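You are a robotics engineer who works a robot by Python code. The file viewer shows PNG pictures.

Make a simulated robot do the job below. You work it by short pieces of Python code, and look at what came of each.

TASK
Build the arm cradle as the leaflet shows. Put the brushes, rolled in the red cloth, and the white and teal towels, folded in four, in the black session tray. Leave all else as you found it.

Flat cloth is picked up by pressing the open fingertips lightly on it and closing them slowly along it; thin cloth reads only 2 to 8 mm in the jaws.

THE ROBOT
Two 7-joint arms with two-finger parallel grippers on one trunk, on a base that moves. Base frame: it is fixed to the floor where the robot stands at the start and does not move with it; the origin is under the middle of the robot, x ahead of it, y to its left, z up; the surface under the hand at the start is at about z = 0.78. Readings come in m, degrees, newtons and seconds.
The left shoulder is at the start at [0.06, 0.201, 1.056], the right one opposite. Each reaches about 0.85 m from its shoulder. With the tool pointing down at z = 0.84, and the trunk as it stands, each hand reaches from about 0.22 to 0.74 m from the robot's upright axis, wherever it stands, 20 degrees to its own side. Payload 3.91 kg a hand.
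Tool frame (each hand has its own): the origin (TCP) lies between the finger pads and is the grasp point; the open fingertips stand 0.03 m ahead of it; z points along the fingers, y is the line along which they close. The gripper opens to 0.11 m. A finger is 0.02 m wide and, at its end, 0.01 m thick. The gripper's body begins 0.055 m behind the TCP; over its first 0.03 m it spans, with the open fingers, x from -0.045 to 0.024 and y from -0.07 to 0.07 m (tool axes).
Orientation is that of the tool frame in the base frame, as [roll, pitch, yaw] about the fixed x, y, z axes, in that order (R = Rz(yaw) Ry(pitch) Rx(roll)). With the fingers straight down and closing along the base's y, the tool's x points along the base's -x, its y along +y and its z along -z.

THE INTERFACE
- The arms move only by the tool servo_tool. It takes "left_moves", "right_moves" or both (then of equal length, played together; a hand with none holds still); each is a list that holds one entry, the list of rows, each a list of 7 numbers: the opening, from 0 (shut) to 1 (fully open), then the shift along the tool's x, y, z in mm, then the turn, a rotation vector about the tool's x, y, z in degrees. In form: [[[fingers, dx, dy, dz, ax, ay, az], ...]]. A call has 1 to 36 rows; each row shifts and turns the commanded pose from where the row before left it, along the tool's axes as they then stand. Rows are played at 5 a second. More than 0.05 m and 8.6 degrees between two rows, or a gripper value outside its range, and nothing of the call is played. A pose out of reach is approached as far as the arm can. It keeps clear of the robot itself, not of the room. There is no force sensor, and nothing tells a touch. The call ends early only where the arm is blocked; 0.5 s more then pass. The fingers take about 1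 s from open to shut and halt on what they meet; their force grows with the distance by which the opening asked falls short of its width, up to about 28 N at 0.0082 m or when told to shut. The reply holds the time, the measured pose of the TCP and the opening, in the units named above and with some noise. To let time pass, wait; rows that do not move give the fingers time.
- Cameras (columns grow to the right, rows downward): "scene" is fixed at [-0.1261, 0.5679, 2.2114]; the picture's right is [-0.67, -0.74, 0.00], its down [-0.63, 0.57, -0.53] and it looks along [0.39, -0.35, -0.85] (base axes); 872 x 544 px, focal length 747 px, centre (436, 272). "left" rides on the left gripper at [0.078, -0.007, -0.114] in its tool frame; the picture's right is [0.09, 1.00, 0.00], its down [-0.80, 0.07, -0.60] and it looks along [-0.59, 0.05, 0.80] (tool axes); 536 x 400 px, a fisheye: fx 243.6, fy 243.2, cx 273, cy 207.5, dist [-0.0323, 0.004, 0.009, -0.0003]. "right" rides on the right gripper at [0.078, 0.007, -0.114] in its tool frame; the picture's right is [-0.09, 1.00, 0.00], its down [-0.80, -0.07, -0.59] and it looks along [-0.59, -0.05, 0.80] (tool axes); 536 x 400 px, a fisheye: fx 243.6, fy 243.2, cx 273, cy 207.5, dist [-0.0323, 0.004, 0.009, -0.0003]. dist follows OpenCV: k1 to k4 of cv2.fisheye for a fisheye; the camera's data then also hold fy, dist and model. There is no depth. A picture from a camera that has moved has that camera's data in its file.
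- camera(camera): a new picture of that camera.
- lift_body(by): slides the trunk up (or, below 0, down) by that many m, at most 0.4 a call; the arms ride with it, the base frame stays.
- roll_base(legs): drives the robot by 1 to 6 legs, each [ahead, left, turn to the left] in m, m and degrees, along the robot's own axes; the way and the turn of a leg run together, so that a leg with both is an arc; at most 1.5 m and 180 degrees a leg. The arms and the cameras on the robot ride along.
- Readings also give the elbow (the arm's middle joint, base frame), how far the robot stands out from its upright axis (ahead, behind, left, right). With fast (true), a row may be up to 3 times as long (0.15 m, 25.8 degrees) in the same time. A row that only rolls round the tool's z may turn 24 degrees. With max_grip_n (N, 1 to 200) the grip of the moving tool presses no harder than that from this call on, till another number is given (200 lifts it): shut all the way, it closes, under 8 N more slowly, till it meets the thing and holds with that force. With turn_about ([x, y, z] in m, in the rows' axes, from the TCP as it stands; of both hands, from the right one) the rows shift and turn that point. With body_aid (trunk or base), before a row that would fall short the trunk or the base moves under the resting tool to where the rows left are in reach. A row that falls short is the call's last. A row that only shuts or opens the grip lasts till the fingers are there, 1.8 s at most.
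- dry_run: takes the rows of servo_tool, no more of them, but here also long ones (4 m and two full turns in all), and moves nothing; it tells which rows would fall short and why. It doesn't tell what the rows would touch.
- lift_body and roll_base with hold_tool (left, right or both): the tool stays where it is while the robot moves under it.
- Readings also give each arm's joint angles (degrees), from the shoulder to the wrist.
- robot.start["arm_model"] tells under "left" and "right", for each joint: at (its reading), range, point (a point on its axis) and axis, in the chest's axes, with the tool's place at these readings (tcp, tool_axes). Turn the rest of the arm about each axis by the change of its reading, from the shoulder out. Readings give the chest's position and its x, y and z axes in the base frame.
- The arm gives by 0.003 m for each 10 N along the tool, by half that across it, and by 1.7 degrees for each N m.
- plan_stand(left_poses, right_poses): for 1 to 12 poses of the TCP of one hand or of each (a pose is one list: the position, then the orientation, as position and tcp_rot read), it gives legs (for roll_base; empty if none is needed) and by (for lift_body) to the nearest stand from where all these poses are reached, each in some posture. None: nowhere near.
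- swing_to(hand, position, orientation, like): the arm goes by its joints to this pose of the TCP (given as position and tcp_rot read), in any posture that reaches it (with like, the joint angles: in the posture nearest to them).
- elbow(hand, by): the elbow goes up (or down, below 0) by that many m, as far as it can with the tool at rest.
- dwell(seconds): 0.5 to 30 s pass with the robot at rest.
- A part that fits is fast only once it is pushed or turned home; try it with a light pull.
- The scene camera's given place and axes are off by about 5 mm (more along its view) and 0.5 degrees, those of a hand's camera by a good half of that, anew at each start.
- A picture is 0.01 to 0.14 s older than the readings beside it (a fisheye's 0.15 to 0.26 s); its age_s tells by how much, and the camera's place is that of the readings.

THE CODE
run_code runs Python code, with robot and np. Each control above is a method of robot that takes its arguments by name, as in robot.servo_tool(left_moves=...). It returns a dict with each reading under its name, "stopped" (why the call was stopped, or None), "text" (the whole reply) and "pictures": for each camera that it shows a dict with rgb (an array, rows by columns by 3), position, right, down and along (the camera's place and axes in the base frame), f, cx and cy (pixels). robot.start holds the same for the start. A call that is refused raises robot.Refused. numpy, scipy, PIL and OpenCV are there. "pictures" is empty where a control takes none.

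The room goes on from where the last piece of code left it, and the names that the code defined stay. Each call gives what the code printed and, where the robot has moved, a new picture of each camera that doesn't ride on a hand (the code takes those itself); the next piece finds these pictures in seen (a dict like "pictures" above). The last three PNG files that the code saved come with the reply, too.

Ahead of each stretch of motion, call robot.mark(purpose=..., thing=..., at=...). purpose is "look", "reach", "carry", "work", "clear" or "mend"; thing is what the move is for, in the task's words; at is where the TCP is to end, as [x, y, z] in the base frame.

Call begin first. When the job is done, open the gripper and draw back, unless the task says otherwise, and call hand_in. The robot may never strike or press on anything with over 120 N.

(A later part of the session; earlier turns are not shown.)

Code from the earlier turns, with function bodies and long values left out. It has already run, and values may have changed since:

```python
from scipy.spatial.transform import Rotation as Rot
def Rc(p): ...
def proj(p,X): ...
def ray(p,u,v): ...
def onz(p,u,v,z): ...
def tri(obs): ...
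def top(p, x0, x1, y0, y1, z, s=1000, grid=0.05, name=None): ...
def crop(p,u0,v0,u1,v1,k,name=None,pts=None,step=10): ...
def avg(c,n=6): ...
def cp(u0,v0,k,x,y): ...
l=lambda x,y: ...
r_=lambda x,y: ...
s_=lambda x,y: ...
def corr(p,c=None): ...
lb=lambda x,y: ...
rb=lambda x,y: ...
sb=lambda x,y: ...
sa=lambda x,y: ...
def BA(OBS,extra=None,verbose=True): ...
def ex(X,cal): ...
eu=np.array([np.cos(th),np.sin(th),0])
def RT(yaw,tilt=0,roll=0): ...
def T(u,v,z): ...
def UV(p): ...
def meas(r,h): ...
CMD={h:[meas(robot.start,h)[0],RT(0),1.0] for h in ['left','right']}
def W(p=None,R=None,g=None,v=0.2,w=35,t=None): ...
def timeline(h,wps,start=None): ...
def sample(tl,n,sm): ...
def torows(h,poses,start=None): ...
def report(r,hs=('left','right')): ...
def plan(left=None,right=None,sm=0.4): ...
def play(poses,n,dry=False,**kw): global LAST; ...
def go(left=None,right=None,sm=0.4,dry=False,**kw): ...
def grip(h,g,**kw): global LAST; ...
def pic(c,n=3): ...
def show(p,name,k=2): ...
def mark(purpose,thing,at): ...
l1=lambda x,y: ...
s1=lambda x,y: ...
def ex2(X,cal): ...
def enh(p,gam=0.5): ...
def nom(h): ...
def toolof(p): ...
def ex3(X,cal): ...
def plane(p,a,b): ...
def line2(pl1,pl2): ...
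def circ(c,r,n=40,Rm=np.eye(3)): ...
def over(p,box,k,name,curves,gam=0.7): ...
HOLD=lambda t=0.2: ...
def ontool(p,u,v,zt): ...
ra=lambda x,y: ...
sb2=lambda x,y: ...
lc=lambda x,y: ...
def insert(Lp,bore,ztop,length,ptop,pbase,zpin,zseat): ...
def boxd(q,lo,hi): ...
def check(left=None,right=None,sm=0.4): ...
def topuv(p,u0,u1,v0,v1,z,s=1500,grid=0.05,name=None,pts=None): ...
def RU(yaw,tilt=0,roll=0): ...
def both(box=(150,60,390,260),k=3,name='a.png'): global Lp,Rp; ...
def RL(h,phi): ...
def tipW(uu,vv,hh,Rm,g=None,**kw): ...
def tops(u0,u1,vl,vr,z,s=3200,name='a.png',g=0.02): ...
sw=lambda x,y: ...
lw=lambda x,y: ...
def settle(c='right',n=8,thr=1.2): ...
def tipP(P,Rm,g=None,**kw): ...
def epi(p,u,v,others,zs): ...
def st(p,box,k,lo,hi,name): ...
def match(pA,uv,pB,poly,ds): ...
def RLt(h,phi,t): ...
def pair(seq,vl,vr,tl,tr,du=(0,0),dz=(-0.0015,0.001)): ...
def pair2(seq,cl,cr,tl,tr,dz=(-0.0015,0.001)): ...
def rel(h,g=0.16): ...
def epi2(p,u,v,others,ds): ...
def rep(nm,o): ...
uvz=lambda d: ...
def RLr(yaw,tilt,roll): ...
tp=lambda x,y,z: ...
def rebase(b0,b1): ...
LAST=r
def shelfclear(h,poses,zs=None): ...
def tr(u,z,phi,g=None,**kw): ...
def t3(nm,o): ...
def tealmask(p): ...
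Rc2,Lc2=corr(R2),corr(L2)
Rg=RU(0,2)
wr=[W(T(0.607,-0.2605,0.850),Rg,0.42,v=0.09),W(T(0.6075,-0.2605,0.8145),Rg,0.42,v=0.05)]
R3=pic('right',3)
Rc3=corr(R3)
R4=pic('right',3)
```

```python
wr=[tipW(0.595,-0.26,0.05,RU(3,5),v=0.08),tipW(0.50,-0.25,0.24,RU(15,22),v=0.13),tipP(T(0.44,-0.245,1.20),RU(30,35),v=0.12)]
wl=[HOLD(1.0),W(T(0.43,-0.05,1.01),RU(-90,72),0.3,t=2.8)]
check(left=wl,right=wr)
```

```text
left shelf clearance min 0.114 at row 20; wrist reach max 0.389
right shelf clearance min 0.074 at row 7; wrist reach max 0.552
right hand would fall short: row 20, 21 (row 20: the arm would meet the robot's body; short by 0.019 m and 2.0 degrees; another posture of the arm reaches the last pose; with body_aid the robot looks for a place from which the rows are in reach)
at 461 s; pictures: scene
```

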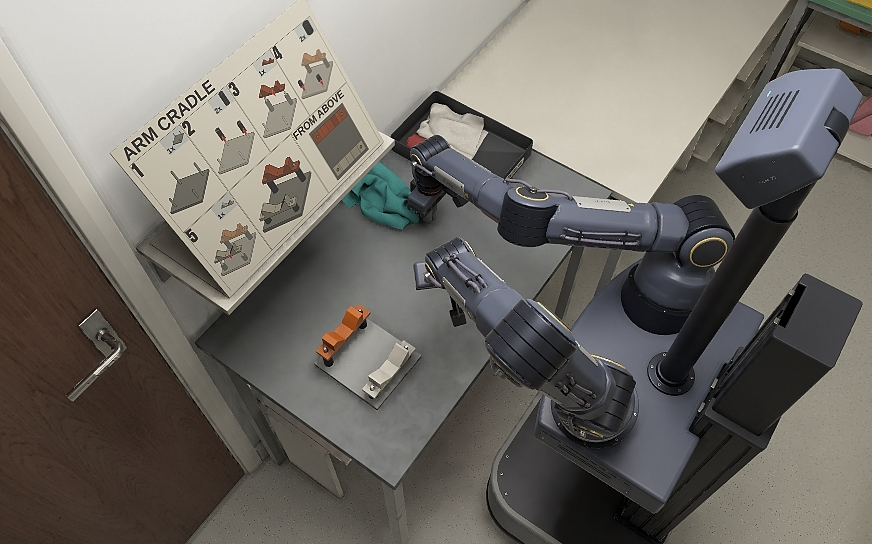

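```python
import io,contextlib
def q_check(left=None,right=None,sm=0.4):
    s=io.StringIO()
    with contextlib.redirect_stdout(s): check(left,right,sm)
    t=s.getvalue().strip().split('\n'); return ' | '.join(x[:170] for x in t)
for (u,v,z,yaw,tl) in [(0.47,-0.26,1.19,30,35),(0.47,-0.28,1.19,60,35),(0.46,-0.28,1.19,90,35),(0.46,-0.28,1.19,60,15),(0.46,-0.28,1.19,90,55),(0.48,-0.28,1.19,20,20)]:
    wr=[tipW(0.595,-0.26,0.05,RU(3,5),v=0.08),tipW(0.52,-0.27,0.24,RU(yaw/2,tl*.6),v=0.13),tipP(T(u,v,z),RU(yaw,tl),v=0.12)]
    print((u,v,z,yaw,tl),q_check(right=wr))
```

```text
(0.47, -0.26, 1.19, 30, 35) right shelf clearance min 0.070 at row 7; wrist reach max 0.552 | every row is in reach
(0.47, -0.28, 1.19, 60, 35) right shelf clearance min 0.075 at row 7; wrist reach max 0.552 | every row is in reach
(0.46, -0.28, 1.19, 90, 35) right shelf clearance min 0.079 at row 3; wrist reach max 0.552 | every row is in reach
(0.46, -0.28, 1.19, 60, 15) right shelf clearance min 0.064 at row 8; wrist reach max 0.552 | every row is in reach
(0.46, -0.28, 1.19, 90, 55) right shelf clearance min 0.080 at row 3; wrist reach max 0.552 | every row is in reach
(0.48, -0.28, 1.19, 20, 20) right shelf clearance min 0.058 at row 8; wrist reach max 0.552 | every row is in reach
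at 461 s; pictures: scene
```

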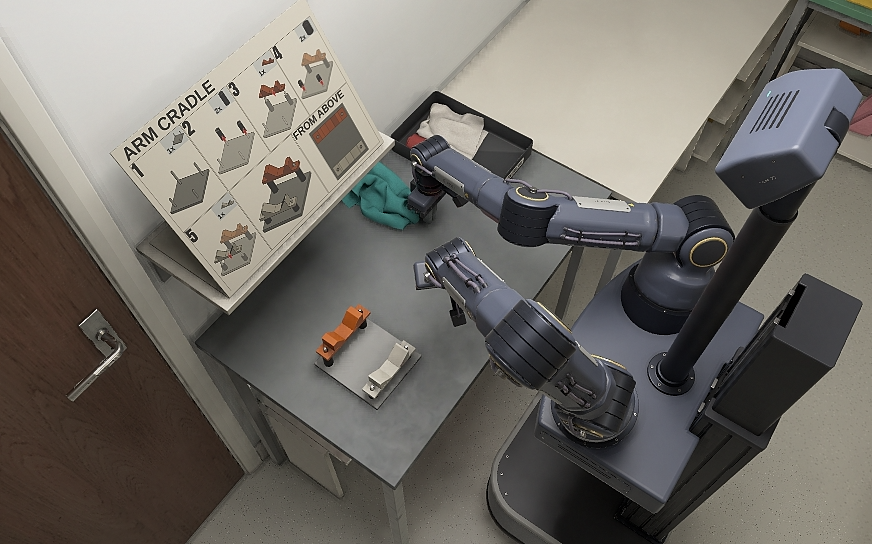

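```python
wr=[tipW(0.595,-0.26,0.05,RU(3,3),v=0.08),tipW(0.52,-0.27,0.24,RU(30,10),v=0.12),tipP(T(0.455,-0.27,1.19),RU(60,14),v=0.11)]
wl=[HOLD(1.0),W(T(0.44,-0.06,1.01),RU(-90,72),0.3,t=2.8)]
s=q_check(left=wl,right=wr); print(s)
if 'every row' in s:
    mark('carry','teal towel',T(0.455,-0.275,1.22))
    go(left=wl,right=wr)
    settle('left')
    Sp=pic('scene',3);Lp=pic('left',2);Rp=pic('right',2)
    crop(enh(Lp,.8),0,0,536,400,2,'a.png',step=20); crop(enh(Rp,.8),0,0,536,400,2,'b.png',step=20)
```

```text
left shelf clearance min 0.105 at row 20; wrist reach max 0.396 | right shelf clearance min 0.062 at row 8; wrist reach max 0.553 | every row is in reach
left p [0.4414 0.0386 1.0116] uv [ 0.4388 -0.0617] err mm [-0.8 -1.9  1.6] rot err [0.27 0.16 0.41] w 0.033 elbow [0.1283, 0.3489, 1.1809] q [55.9, 50.8, 62.7, 106.0, 10.5, 49.0, -100.6]
right p [ 0.501  -0.168   1.2162] uv [ 0.4504 -0.2764] err mm [-1.  -0.3 -2.9] rot err [-0.23  0.27 -0.55] w 0.0022 elbow [0.1771, -0.2075, 1.3617] q [-72.9, 43.8, -95.3, 74.9, -141.3, -96.2, 108.1]
t 466.8 stopped None chest [0.0371, -0.1623, 1.0565]
settle 3 0
at 470 s; pictures: scene, a.png, b.png
```

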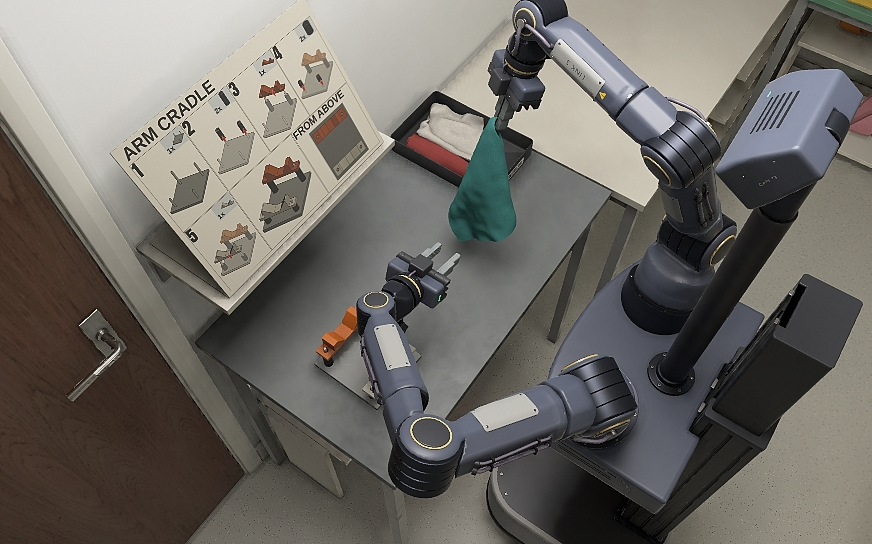

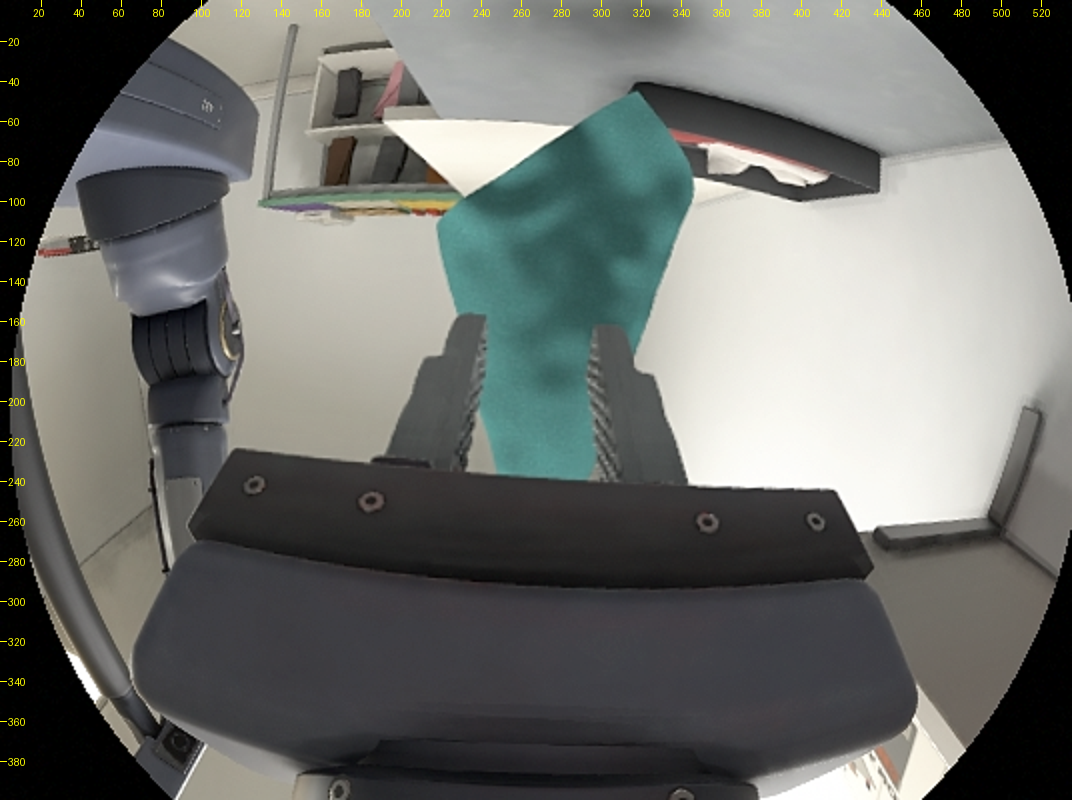

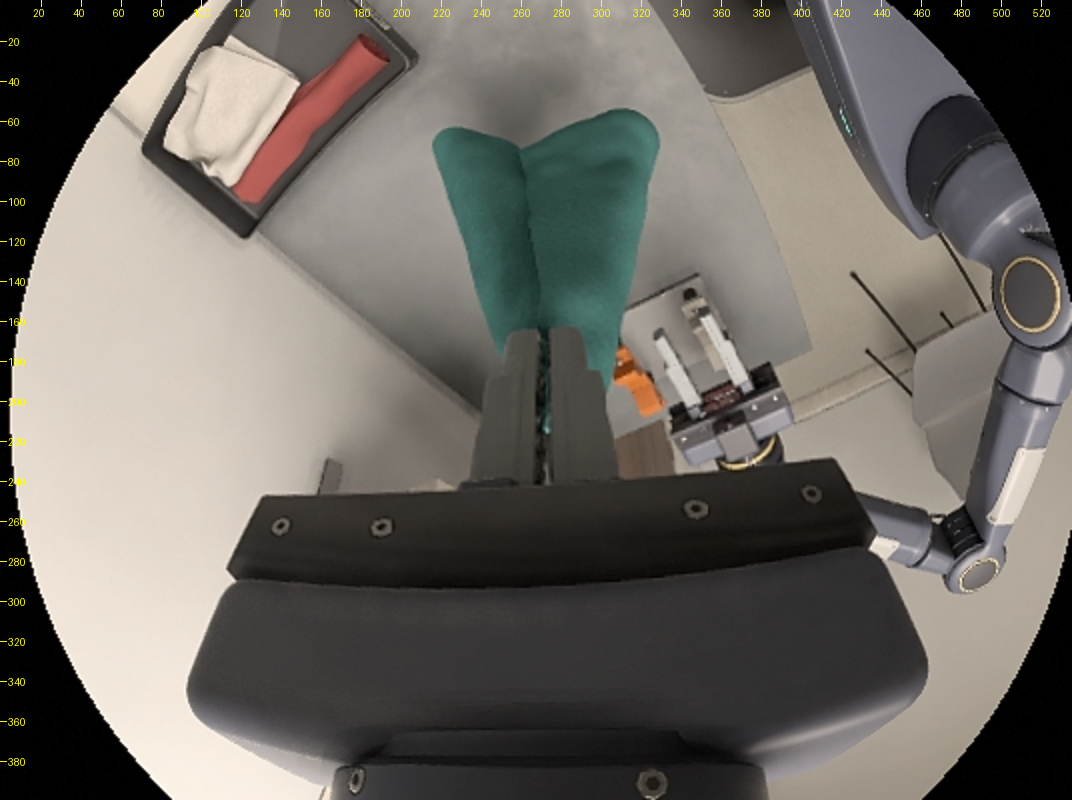

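```python
Rp=pic('right',6)
st(Rp,(205,40,345,190),7,20,150,'a.png')
st(Sp,(430,90,550,255),6,0,170,'b.png')
st(Lp,(205,35,360,245),5,10,170,'c.png')
```

```text
at 470 s; pictures: a.png, b.png, c.png
```

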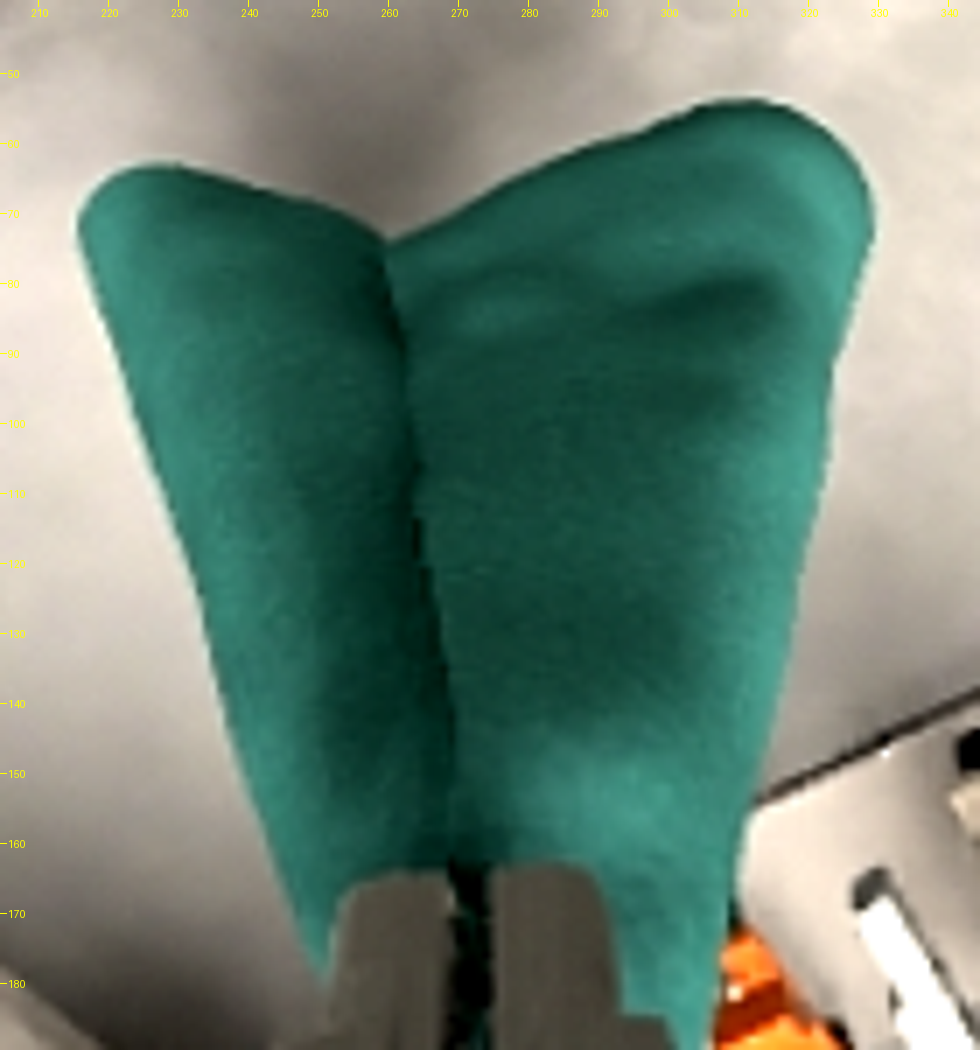

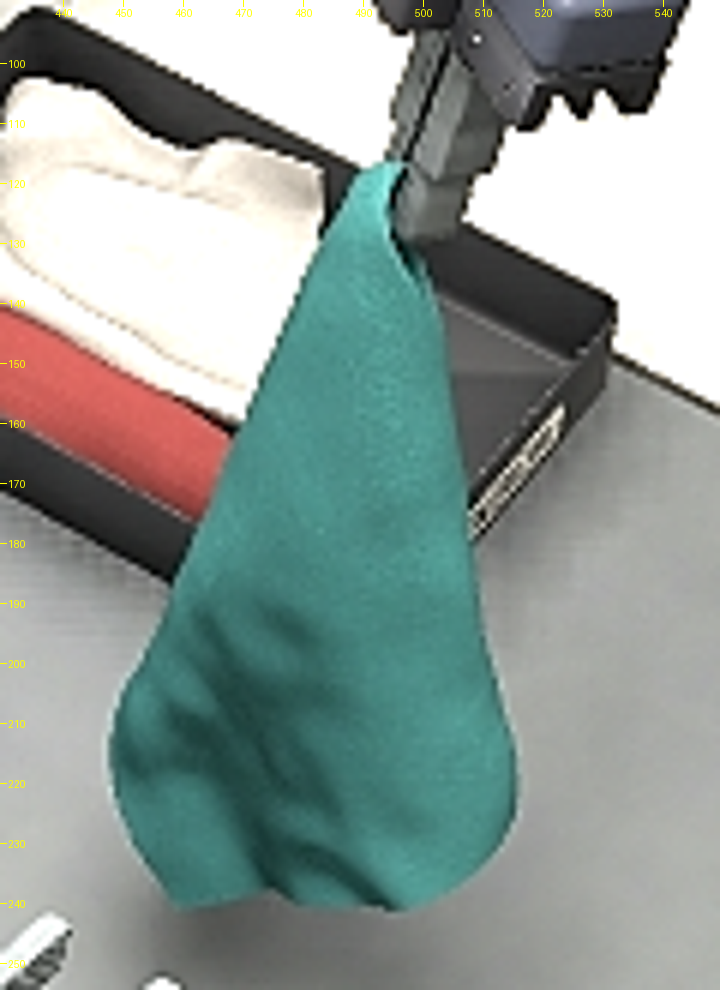

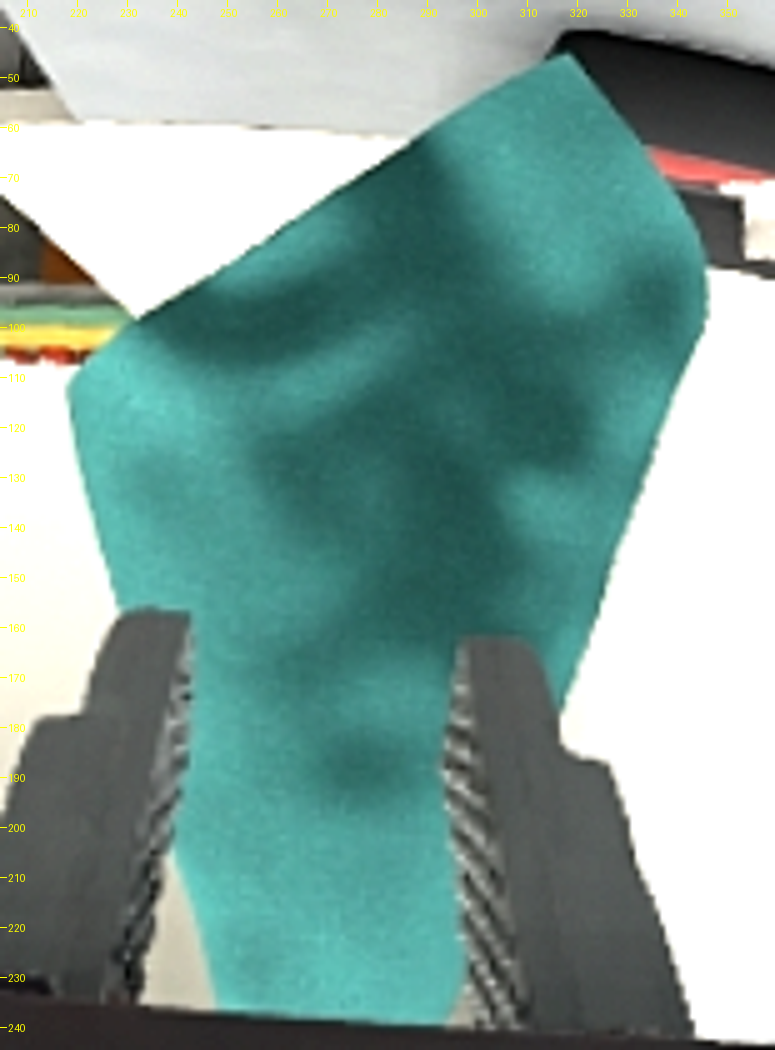

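```python
Lc,Sc,Rc_=corr(Lp),corr(Sp),corr(Rp)
pR,RR,_=CMD['right']; tipR=pR+RR[:,2]*0.03
C2=t3('C2',[(Lc,318,45.3),(Sc,459.5,241)])
print('dist to tip',np.linalg.norm(C2-tipR))
polyA=[(459.5,241),(466,239.5),(473,237.5),(480,240),(495,241.3),(505,237),(512,230),(515.5,221)]
polyB=[(459.5,241),(454,232),(450,224),(447.7,215),(449,206)]
for uv in [(305,52.5),(290,61),(270,74),(250,86.5),(232,98),(219,109)]:
    d,q,x=match(Lc,uv,Sc,polyA,np.arange(0.2,0.45,0.001)); print('A',uv,round(d,1),np.round(UV(q),3),np.round(x,1),round(np.linalg.norm(q-C2),3))
for uv in [(326,55),(333,64),(341,76),(345.5,90)]:
    d,q,x=match(Lc,uv,Sc,polyB,np.arange(0.2,0.45,0.001)); print('B',uv,round(d,1),np.round(UV(q),3),np.round(x,1),round(np.linalg.norm(q-C2),3))
print(LAST['trunk travel left (down, up)'])
```

```text
C2 [ 0.4827 -0.2022  0.866 ] [[-1.5, -0.7], [-0.7, -0.5]]
dist to tip 0.3322073284086109
A (305, 52.5) 0.0 [ 0.47  -0.202  0.879] [463.6 240.1] 0.018
A (290, 61) 0.1 [ 0.455 -0.211  0.889] [472.1 237.8] 0.037
A (270, 74) 0.0 [ 0.433 -0.203  0.91 ] [478.9 239.6] 0.066
A (250, 86.5) 0.1 [ 0.413 -0.2    0.927] [486.6 240.7] 0.093
A (232, 98) 0.0 [ 0.386 -0.262  0.933] [513.8 225.2] 0.132
A (219, 109) 0.2 [ 0.378 -0.213  0.953] [505.3 237. ] 0.136
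B (326, 55) 0.1 [ 0.495 -0.206  0.876] [455.1 234. ] 0.017
B (333, 64) 0.1 [ 0.505 -0.209  0.885] [452.2 228.5] 0.03
B (341, 76) 0.0 [ 0.518 -0.215  0.897] [449.2 220.6] 0.049
B (345.5, 90) 0.0 [ 0.529 -0.227  0.912] [448.3 210.7] 0.069
[-0.5, 0.09]
at 470 s; pictures: none, as the robot has not moved
```

```python
for (u,v,z,yaw,tl) in [(0.49,-0.30,1.31,185,-35),(0.49,-0.30,1.31,185,-45),(0.49,-0.30,1.31,170,-45)]:
    wr=[tipP(T(0.47,-0.285,1.24),RU(122,-12),t=2.0),tipP(T(u,v,z),RU(yaw,tl),t=2.2)]
    print((u,v,z,yaw,tl),q_check(right=wr))
for (u,v,z,yaw,tl) in [(0.385,-0.165,0.99,-50,112),(0.40,-0.15,0.99,-60,112)]:
    wl=[W(T(u,v,z),RU(yaw,tl),t=3),W(T(0.47,-0.28,0.98),RU(yaw,125),t=2)]
    print((u,v,z,yaw,tl),q_check(left=wl))
```

```text
(0.49, -0.3, 1.31, 185, -35) right shelf clearance min 0.106 at row 7; wrist reach max 0.577 | every row is in reach
(0.49, -0.3, 1.31, 185, -45) right shelf clearance min 0.106 at row 7; wrist reach max 0.577 | every row is in reach
(0.49, -0.3, 1.31, 170, -45) right shelf clearance min 0.106 at row 7; wrist reach max 0.577 | every row is in reach
(0.385, -0.165, 0.99, -50, 112) left shelf clearance min 0.107 at row 0; wrist reach max 0.406 | every row is in reach
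(0.4, -0.15, 0.99, -60, 112) left shelf clearance min 0.107 at row 0; wrist reach max 0.417 | left hand would fall short: row 19, 20, 21, 22, 23, 24, 25, 27 (row 19: joint 2, 7 at its end (1 is at the shoulder); short by 0.015 m and 1.0 degrees; another posture of
at 470 s; pictures: scene
```

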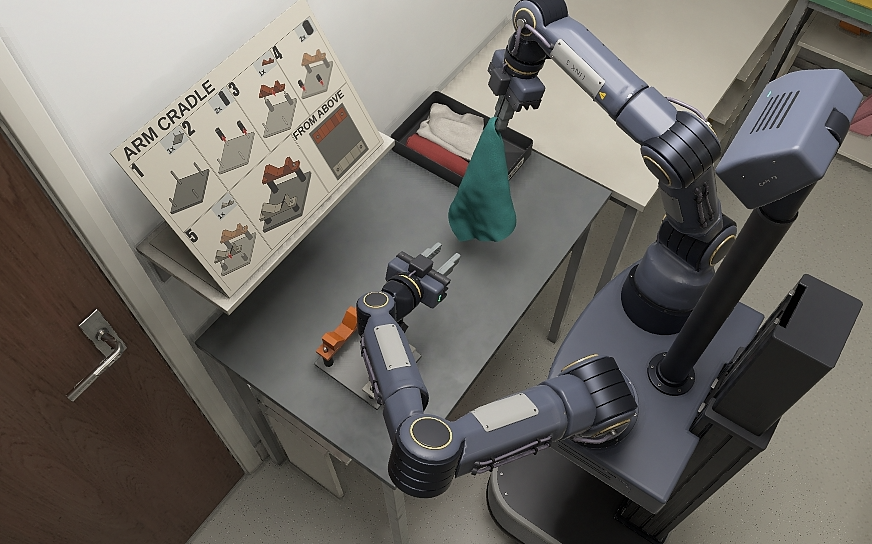

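```python
from scipy.optimize import least_squares
def fkc(h,q):
    am=robot.start['arm_model'][h]
    Rm=np.eye(3);t=np.zeros(3);pts=[]
    for i in range(7):
        a=np.array(am['axis'][i]);c=np.array(am['point'][i]); pts.append(Rm@c+t)
        Ri=Rot.from_rotvec(a/np.linalg.norm(a)*np.radians(q[i]-am['at'][i])).as_matrix()
        t=Rm@(c-Ri@c)+t; Rm=Rm@Ri
    return Rm@np.array(am['tcp'])+t, Rm@np.array(am['tool_axes']).T, np.array(pts)
def fkw(h,q):
    p,Rm,pts=fkc(h,q); A=np.array(LAST['chest axes']).reshape(3,3).T; c=np.array(LAST['chest position'])
    return A@p+c,A@Rm,pts@A.T+c
p,Rm,pts=fkw('left',LAST['left_joint angles']); print(p,LAST['left_position'],np.round(Rm-CMD['left'][1],3),np.round(pts,3),LAST['left_elbow'])
print(robot.start['arm_model']['left']['range'])
def ik(h,P,Rt,q0,j3=None):
    def f(q):
        p,Rm,_=fkw(h,q); r=np.r_[(p-P)*100,Rot.from_matrix(Rm.T@Rt).as_rotvec()*20]
        return np.r_[r,(q[2]-j3)*0.1] if j3 is not None else np.r_[r,(q-q0)*1e-4]
    s=least_squares(f,np.array(q0,float)); return s.x,s.cost
def family(h,P,Rt,q0,j3s):
    q=np.array(q0,float)
    for j3 in j3s:
        q,c=ik(h,P,Rt,q,j3); _,_,pts=fkw(h,q)
        print(j3,np.round(q).astype(int),'el',np.round(UV(pts[3]),2),'wr',np.round(UV(pts[5]),2),'' if c<1e-3 else 'X')
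for yaw,tl in [(-50,125),(-70,125),(-90,125),(-30,125)]:
    print(yaw,tl); family('left',T(0.47,-0.28,0.98),RU(yaw,tl),LAST['left_joint angles'],[70,50,30,10,-10])
```

```text
[0.4396 0.0382 1.0127] [0.4414, 0.0386, 1.0116] [[-0.003 -0.001  0.005]
 [ 0.006  0.006  0.003]
 [ 0.002  0.    -0.006]] [[ 0.06  -0.007  0.905]
 [ 0.048  0.047  1.057]
 [ 0.072  0.138  1.094]
 [ 0.128  0.35   1.183]
 [ 0.213  0.311  1.149]
 [ 0.395  0.227  1.077]
 [ 0.41   0.163  1.055]] [0.1283, 0.3489, 1.1809]
[[-129.0, 129.0], [-84.0, 118.0], [-147.0, 147.0], [2.0, 152.0], [-164.0, 164.0], [-115.0, 115.0], [-172.0, 172.0]]
-50 125
70 [  43  127   70  103   75   30 -221] el [0.25 0.14 0.8 ] wr [ 0.36 -0.15  0.86] 
50 [  27  102   50  103  100   61 -223] el [0.35 0.15 0.94] wr [ 0.36 -0.15  0.86] 
30 [   8   86   30  103  117   86 -215] el [0.39 0.09 1.06] wr [ 0.36 -0.15  0.86] 
10 [ -10   80   10  103  133  103 -202] el [0.38 0.   1.13] wr [ 0.36 -0.15  0.86] 
-10 [ -29   80  -10  103  154  115 -185] el [ 0.35 -0.1   1.17] wr [ 0.36 -0.15  0.86] 
-70 125
70 [  40  118   70   96   44   31 -172] el [0.28 0.16 0.84] wr [ 0.41 -0.12  0.86] 
50 [  28   97   50   96   79   54 -190] el [0.35 0.17 0.96] wr [ 0.41 -0.12  0.86] 
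30 [  12   84   30   96   98   76 -191] el [0.39 0.11 1.06] wr [ 0.41 -0.12  0.86] 
10 [  -4   78   10   96  113   95 -185] el [0.39 0.04 1.13] wr [ 0.41 -0.12  0.86] 
-10 [ -21   78  -10   96  130  110 -176] el [ 0.37 -0.05  1.16] wr [ 0.41 -0.12  0.86] 
-90 125
70 [  34  112   70   85   25   47 -138] el [0.32 0.16 0.88] wr [ 0.47 -0.11  0.86] 
50 [  25   95   50   85   57   60 -157] el [0.36 0.16 0.98] wr [ 0.47 -0.11  0.86] 
30 [  12   85   30   85   78   77 -164] el [0.39 0.11 1.06] wr [ 0.47 -0.11  0.86] 
10 [  -2   79   10   85   95   94 -165] el [0.39 0.04 1.12] wr [ 0.47 -0.11  0.86] 
-10 [ -17   79  -10   85  112  109 -161] el [ 0.37 -0.04  1.15] wr [ 0.47 -0.11  0.86] 
-30 125
70 [  82  182   70  103  -51   15 -146] el [ 0.06 -0.09  0.74] wr [ 0.32 -0.2   0.86] 
50 [ 101  181   50  103  -47   14 -149] el [ 0.06 -0.09  0.74] wr [ 0.32 -0.2   0.86] 
30 [ 121  181   30  103  -46   14 -150] el [ 0.06 -0.09  0.74] wr [ 0.32 -0.2   0.86] 
10 [ 141  181   10  103  -45   13 -151] el [ 0.06 -0.08  0.74] wr [ 0.32 -0.2   0.86] 
-10 [ 160  181  -10  103  -44   13 -152] el [ 0.06 -0.08  0.74] wr [ 0.32 -0.2   0.86]
at 470 s; pictures: none, as the robot has not moved
```

```python
for (u,v,z,yaw,tl) in [(0.46,-0.30,1.35,150,-35),(0.46,-0.31,1.35,150,-45),(0.47,-0.31,1.37,150,-45),(0.46,-0.31,1.34,150,-25)]:
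    wr=[tipP(T(0.46,-0.285,1.26),RU(105,-12),t=1.8),tipP(T(u,v,z),RU(yaw,tl),t=2.0)]
    print((u,v,z,yaw,tl),q_check(right=wr))
wl=[W(T(0.44,-0.10,1.06),RU(-90,103),t=3.8)]
print(q_check(left=wl))
family('left',T(0.44,-0.10,1.06),RU(-90,103),LAST['left_joint angles'],[70,60,50,40])
family('left',T(0.45,-0.29,1.02),RU(-90,125),LAST['left_joint angles'],[70,60,50,40])
```

```text
(0.46, -0.3, 1.35, 150, -35) right shelf clearance min 0.103 at row 8; wrist reach max 0.596 | every row is in reach
(0.46, -0.31, 1.35, 150, -45) right shelf clearance min 0.103 at row 8; wrist reach max 0.595 | every row is in reach
(0.47, -0.31, 1.37, 150, -45) right shelf clearance min 0.103 at row 8; wrist reach max 0.596 | every row is in reach
(0.46, -0.31, 1.34, 150, -25) right shelf clearance min 0.103 at row 8; wrist reach max 0.598 | every row is in reach
left shelf clearance min 0.105 at row 0; wrist reach max 0.396 | every row is in reach
70 [  57   72   70  106   25   48 -115] el [0.23 0.32 1.06] wr [0.44 0.1  1.01] 
60 [  53   63   60  106   40   54 -127] el [0.24 0.31 1.12] wr [0.44 0.1  1.01] 
50 [  47   56   50  106   50   60 -135] el [0.25 0.29 1.16] wr [0.44 0.1  1.01] 
40 [  41   51   40  106   58   67 -140] el [0.25 0.27 1.2 ] wr [0.44 0.1  1.01] 
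70 [  33  107   70   92   33   41 -143] el [0.33 0.16 0.9 ] wr [ 0.45 -0.12  0.9 ] 
60 [  28   98   60   92   52   49 -155] el [0.35 0.17 0.96] wr [ 0.45 -0.12  0.9 ] 
50 [  23   90   50   92   66   58 -162] el [0.37 0.16 1.01] wr [ 0.45 -0.12  0.9 ] 
40 [  16   83   40   92   76   67 -166] el [0.38 0.14 1.06] wr [ 0.45 -0.12  0.9 ]
at 470 s; pictures: scene
```

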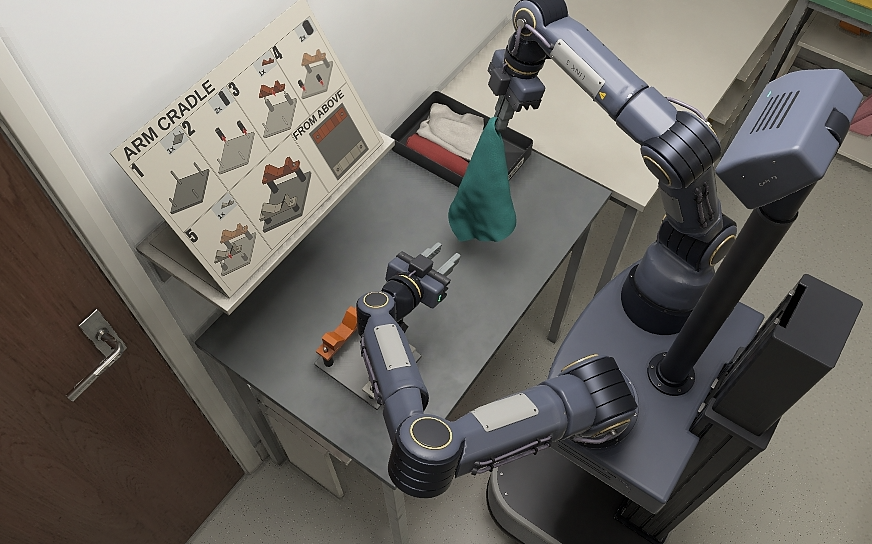

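```python
wr=[tipP(T(0.46,-0.28,1.27),RU(105,-12),t=2.0),tipP(T(0.475,-0.295,1.375),RU(150,-45),t=2.2)]
wl=[W(T(0.43,-0.09,1.08),RU(-90,105),t=4.2)]
s=q_check(left=wl,right=wr,sm=0.6); print(s)
if 'every row' in s:
    mark('carry','teal towel',T(0.455,-0.285,1.395))
    go(left=wl,right=wr,sm=0.6)
    settle('left')
    Sp=pic('scene',3);Lp=pic('left',2);Rp=pic('right',2)
    crop(enh(Lp,.8),0,0,536,400,2,'a.png',step=20); crop(enh(Rp,.8),0,0,536,400,2,'b.png',step=20)
```

```text
left shelf clearance min 0.105 at row 0; wrist reach max 0.396 | right shelf clearance min 0.101 at row 9; wrist reach max 0.605 | every row is in reach
left p [0.4394 0.0073 1.0814] uv [ 0.4298 -0.0917] err mm [ 0.2 -1.7  1.4] rot err [ 0.06  0.2  -0.02] w 0.033 elbow [0.1354, 0.3717, 1.0563] q [60.5, 72.5, 75.3, 109.1, 23.5, 46.7, -111.2]
right p [ 0.5068 -0.1738  1.394 ] uv [ 0.4547 -0.2834] err mm [-2.1  0.6 -2.2] rot err [-0.14  0.04 -0.24] w 0.0022 elbow [0.1382, -0.147, 1.328] q [-81.2, 55.7, -121.6, 55.2, -149.2, -89.5, 15.2]
t 475.3 stopped None chest [0.0368, -0.1633, 1.0551]
settle 5 0
at 479 s; pictures: scene, a.png, b.png
```

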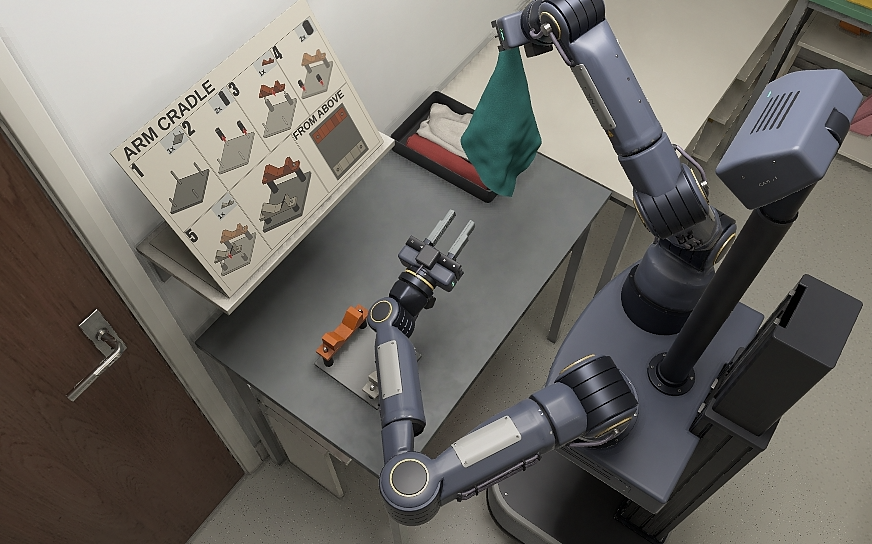

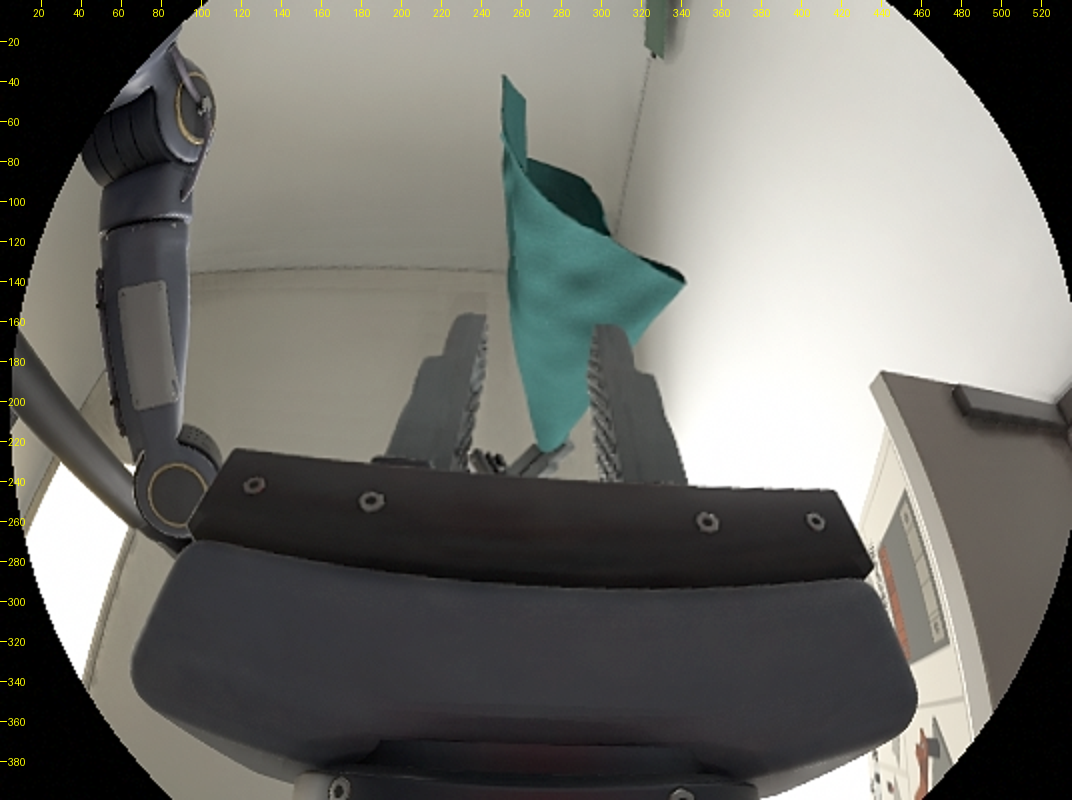

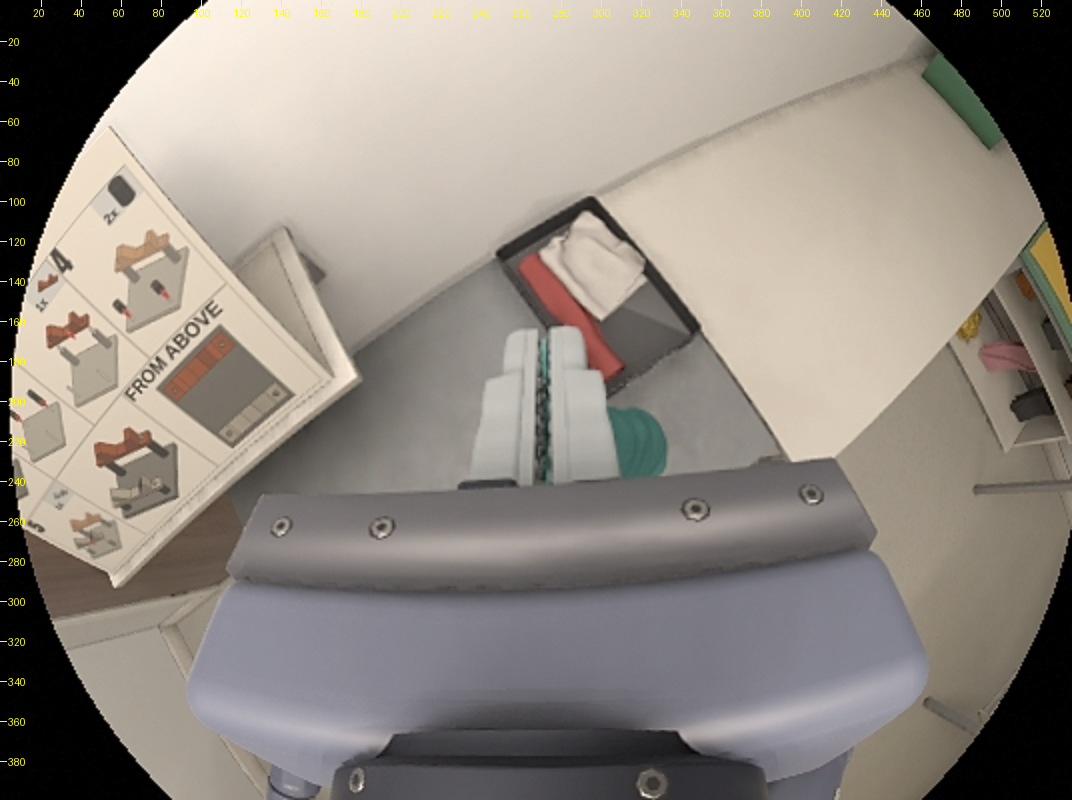

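```python
Lp=pic('left',6);Sp=pic('scene',5)
st(Lp,(235,25,355,235),5,10,170,'a.png')
st(Sp,(450,35,555,205),6,0,150,'b.png')
st(Lp,(285,100,355,165),14,10,170,'c.png')
```

```text
at 479 s; pictures: a.png, b.png, c.png
```

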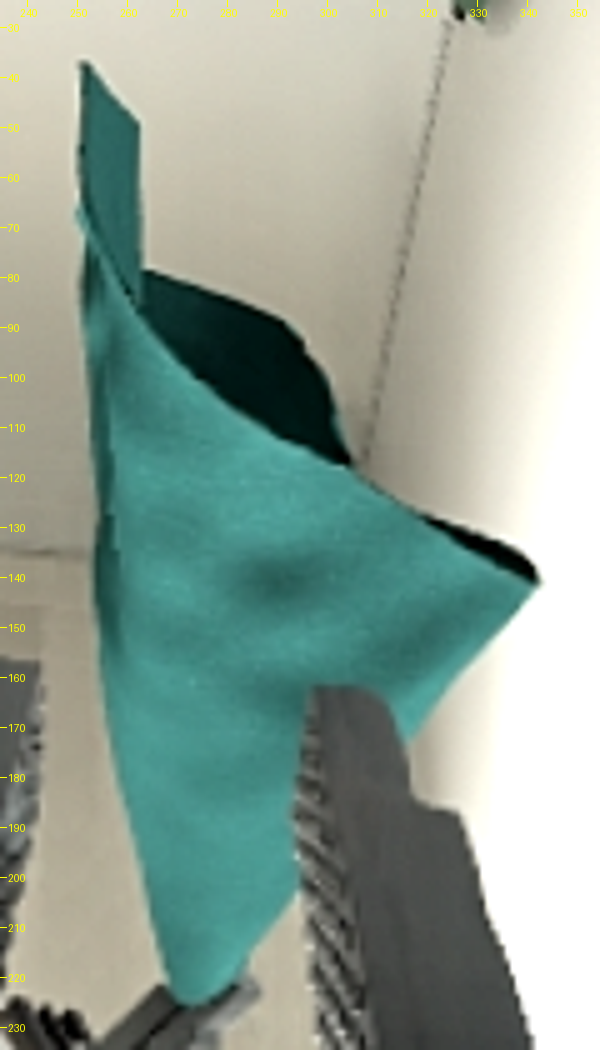

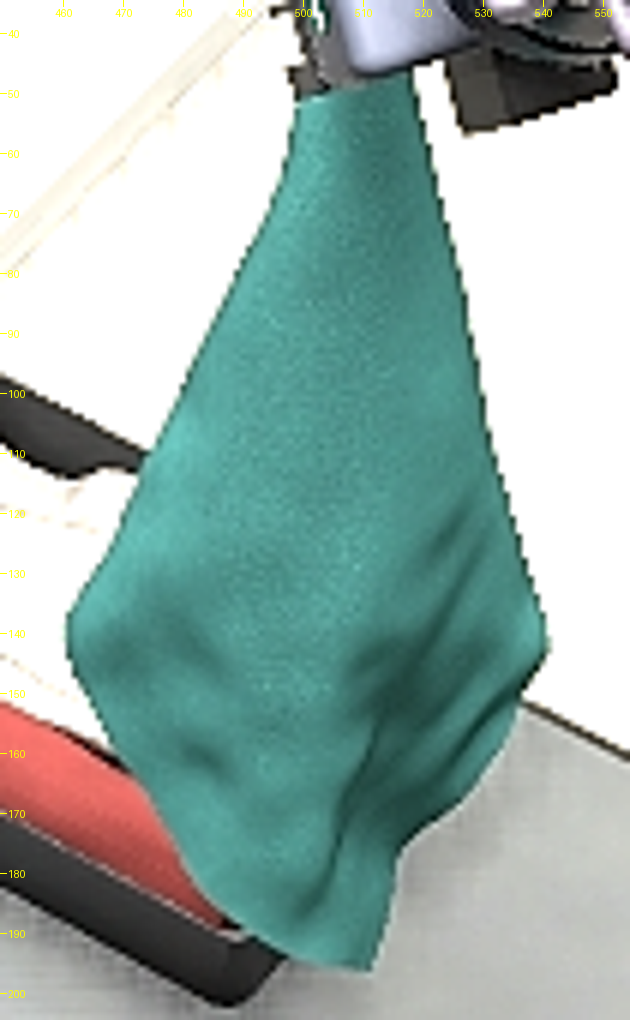

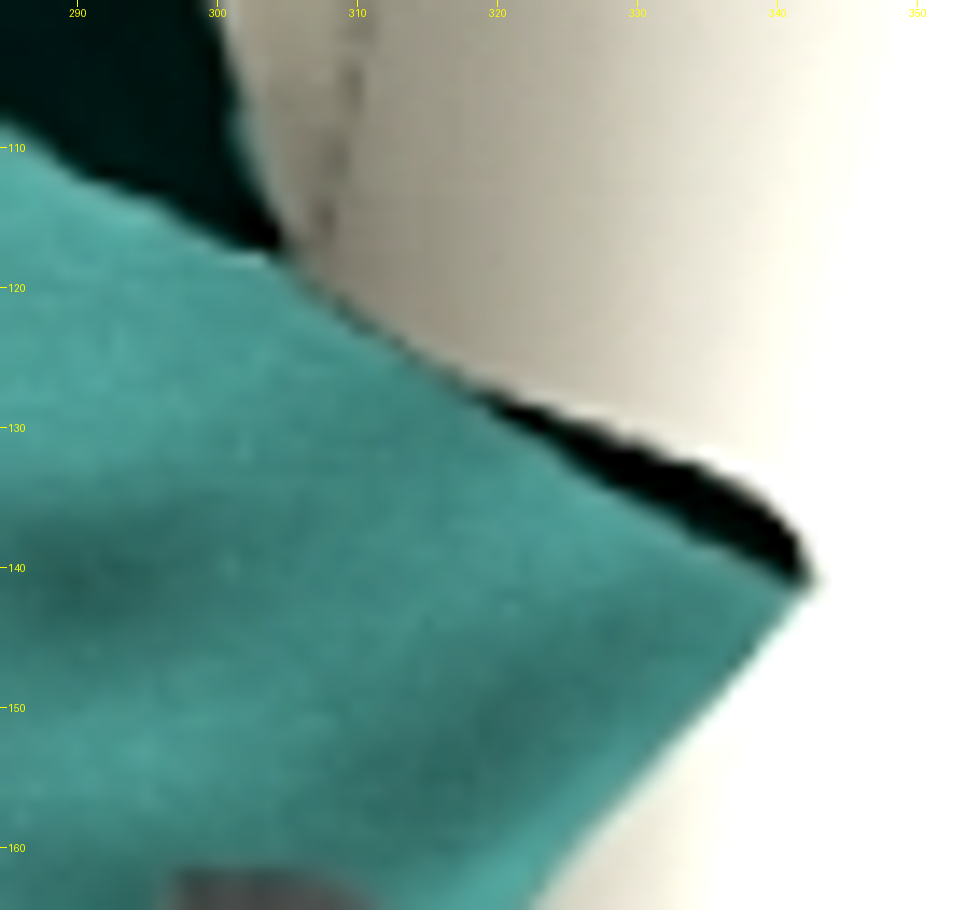

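```python
Lc,Sc=corr(Lp),corr(Sp)
pR,RR,_=CMD['right']; tipR=pR+RR[:,2]*0.03
C2=t3('C2',[(Lc,251,36.7),(Sc,511.3,196.2)])
print('dist to tip',np.linalg.norm(C2-tipR))
polyB=[(511.3,196.2),(503,194.7),(495,193.3),(487,189),(481,181),(475,168),(466,153),(460.5,141)]
polyA=[(511.3,196.2),(513.5,187),(516,176),(525,169.5),(533,160),(536,151),(541,142)]
for uv in [(250.3,45),(250,55),(249.5,66),(254,75),(262,87),(275,102),(303,117),(340,141)]:
    d,q,x=match(Lc,uv,Sc,polyB,np.arange(0.15,0.45,0.001)); print('B',uv,round(d,1),np.round(UV(q),3),np.round(x,1),round(np.linalg.norm(q-C2),3))
for uv in [(256,42.5),(262,49),(262,62),(262.5,78)]:
    d,q,x=match(Lc,uv,Sc,polyA,np.arange(0.2,0.5,0.001)); print('A',uv,round(d,1),np.round(UV(q),3),np.round(x,1),round(np.linalg.norm(q-C2),3))
print(UV(Lc['position']))
```

```text
C2 [ 0.4001 -0.2573  1.0278] [[-1.1, -0.4], [-0.5, -0.4]]
dist to tip 0.35717509908897743
B (250.3, 45) 0.0 [ 0.402 -0.249  1.036] [508.2 195.7] 0.012
B (250, 55) 0.2 [ 0.403 -0.241  1.045] [506.  195.4] 0.024
B (249.5, 66) 0.0 [ 0.404 -0.233  1.054] [503.8 194.9] 0.036
B (254, 75) 0.2 [ 0.409 -0.225  1.061] [499.5 194.3] 0.047
B (262, 87) 0.2 [ 0.418 -0.215  1.069] [493.5 192.7] 0.062
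B (275, 102) 0.1 [ 0.431 -0.209  1.081] [486.4 188. ] 0.078
B (303, 117) 0.1 [ 0.461 -0.219  1.1  ] [476.7 171.5] 0.102
B (340, 141) 0.6 [ 0.513 -0.237  1.136] [460.  141.1] 0.157
A (256, 42.5) 0.0 [ 0.405 -0.275  1.038] [513.9 185.4] 0.022
A (262, 49) 0.0 [ 0.408 -0.376  1.07 ] [540.5 142.9] 0.127
A (262, 62) 3.6 [ 0.413 -0.281  1.064] [513.1 173.9] 0.045
A (262.5, 78) 7.6 [ 0.416 -0.269  1.08 ] [509.6 171.8] 0.056
[ 0.4248 -0.0024  0.9797]
at 479 s; pictures: none, as the robot has not moved
```

```python
def armclear(h,q):
    p,Rm,pts=fkw(h,q); out=[]
    segs=[(pts[3],pts[5],0.055),(pts[5],p-Rm[:,2]*0.07,0.05),(pts[1],pts[3],0.06)]
    m=9;mt=9
    for a,b,r in segs:
        for s in np.linspace(0,1,15):
            x=UV(a+(b-a)*s); m=min(m,boxd(x,[0.41,0.035,0.78],[0.585,0.19,0.873])-r); mt=min(mt,boxd(x,[0.293,-0.58,0.5],[0.825,0.29,0.7815])-r)
    return round(m,3),round(mt,3)
Rg=RU(-90,128); Cc=C2+eu*0.003
G=Cc-Rg@np.array([0.008,0,0.008]); Pre=G-Rg[:,2]*0.06
print(UV(G),UV(Pre))
for nm,P in (('pre',Pre),('grab',G)):
    q=np.array(LAST['left_joint angles'])
    for j3 in (80,75,70,65,60,50):
        q,c=ik('left',P,Rg,q,j3); print(nm,j3,np.round(q).astype(int),np.round(UV(fkw('left',q)[2][3]),2),armclear('left',q))
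print(q_check(left=[W(Pre,Rg,0.3,t=2.5),W(G,Rg,t=1.5)]))
```

```text
[ 0.4031 -0.2461  1.0292] [ 0.4031 -0.1988  0.9923]
pre 80 [  59  128   80  104  -14   45 -108] [0.19 0.18 0.78] (np.float64(0.0), np.float64(-0.017))
pre 75 [  57  121   75  104   -1   44 -118] [0.21 0.2  0.81] (np.float64(-0.004), np.float64(-0.006))
pre 70 [  55  114   70  104   12   45 -129] [0.23 0.22 0.84] (np.float64(-0.009), np.float64(0.011))
pre 65 [  52  108   65  104   25   47 -139] [0.25 0.24 0.87] (np.float64(-0.014), np.float64(0.03))
pre 60 [  49  102   60  104   35   51 -148] [0.27 0.24 0.9 ] (np.float64(-0.018), np.float64(0.03))
pre 50 [  42   92   50  104   52   60 -159] [0.31 0.24 0.97] (np.float64(-0.021), np.float64(0.03))
grab 80 [  48  123   80  105   -1   35 -118] [0.25 0.17 0.81] (np.float64(0.014), np.float64(-0.006))
grab 75 [  46  116   75  105   14   35 -131] [0.27 0.19 0.84] (np.float64(0.006), np.float64(0.004))
grab 70 [  44  110   70  105   29   38 -142] [0.28 0.2  0.87] (np.float64(0.0), np.float64(0.031))
grab 65 [  41  103   65  105   41   42 -152] [0.3  0.21 0.91] (np.float64(-0.0), np.float64(0.065))
grab 60 [  38   98   60  105   51   47 -159] [0.32 0.21 0.94] (np.float64(0.004), np.float64(0.067))
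grab 50 [  31   88   50  105   65   58 -167] [0.34 0.2  1.01] (np.float64(0.019), np.float64(0.067))
left shelf clearance min 0.113 at row 0; wrist reach max 0.399 | every row is in reach
at 479 s; pictures: scene
```

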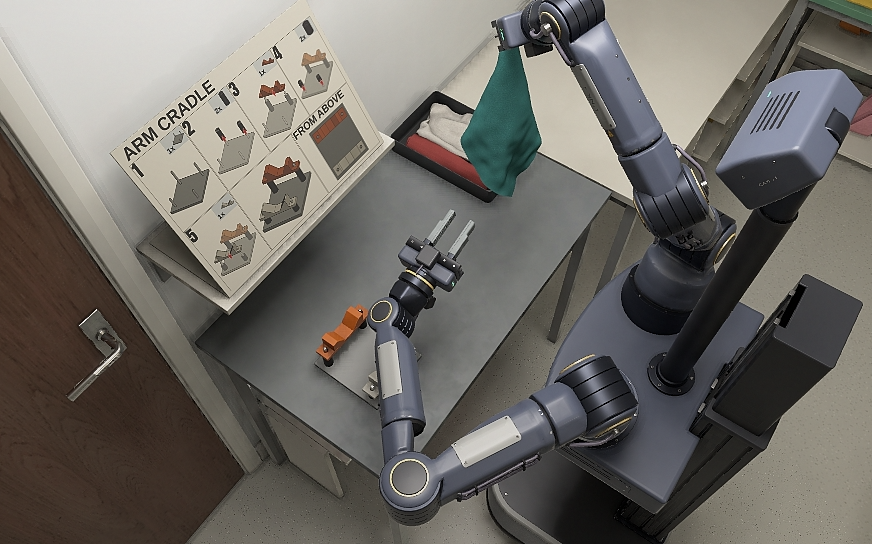

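```python
z0=LAST['chest position'][2]; pl0=np.array(LAST['left_position']); pr0=np.array(LAST['right_position'])
mark('reach','teal towel',CMD['left'][0]+[0,0,0.085])
r=robot.lift_body(by=0.085); LAST=r
print(r['stopped'],r['chest position'],np.array(r['left_position'])-pl0,np.array(r['right_position'])-pr0,r['trunk travel left (down, up)'])
```

```text
None [0.0375, -0.1619, 1.1408] [-0.0004 -0.0013  0.0847] [0.0002 0.0007 0.085 ] [-0.585, 0.005]
at 481 s; pictures: scene
```

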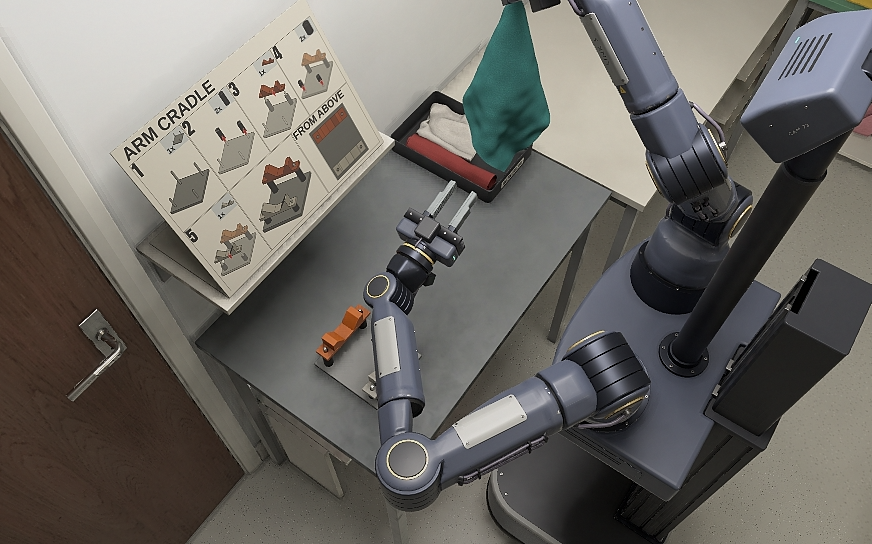

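```python
for h in CMD: CMD[h][0]=CMD[h][0]+np.array([0,0,0.085])
settle('left')
Lp=pic('left',4);Sp=pic('scene',4)
st(Lp,(225,15,355,235),4,10,170,'a.png')
st(Sp,(450,60,565,185),8,0,170,'b.png')
```

```text
settle 1 0
at 482 s; pictures: a.png, b.png
```

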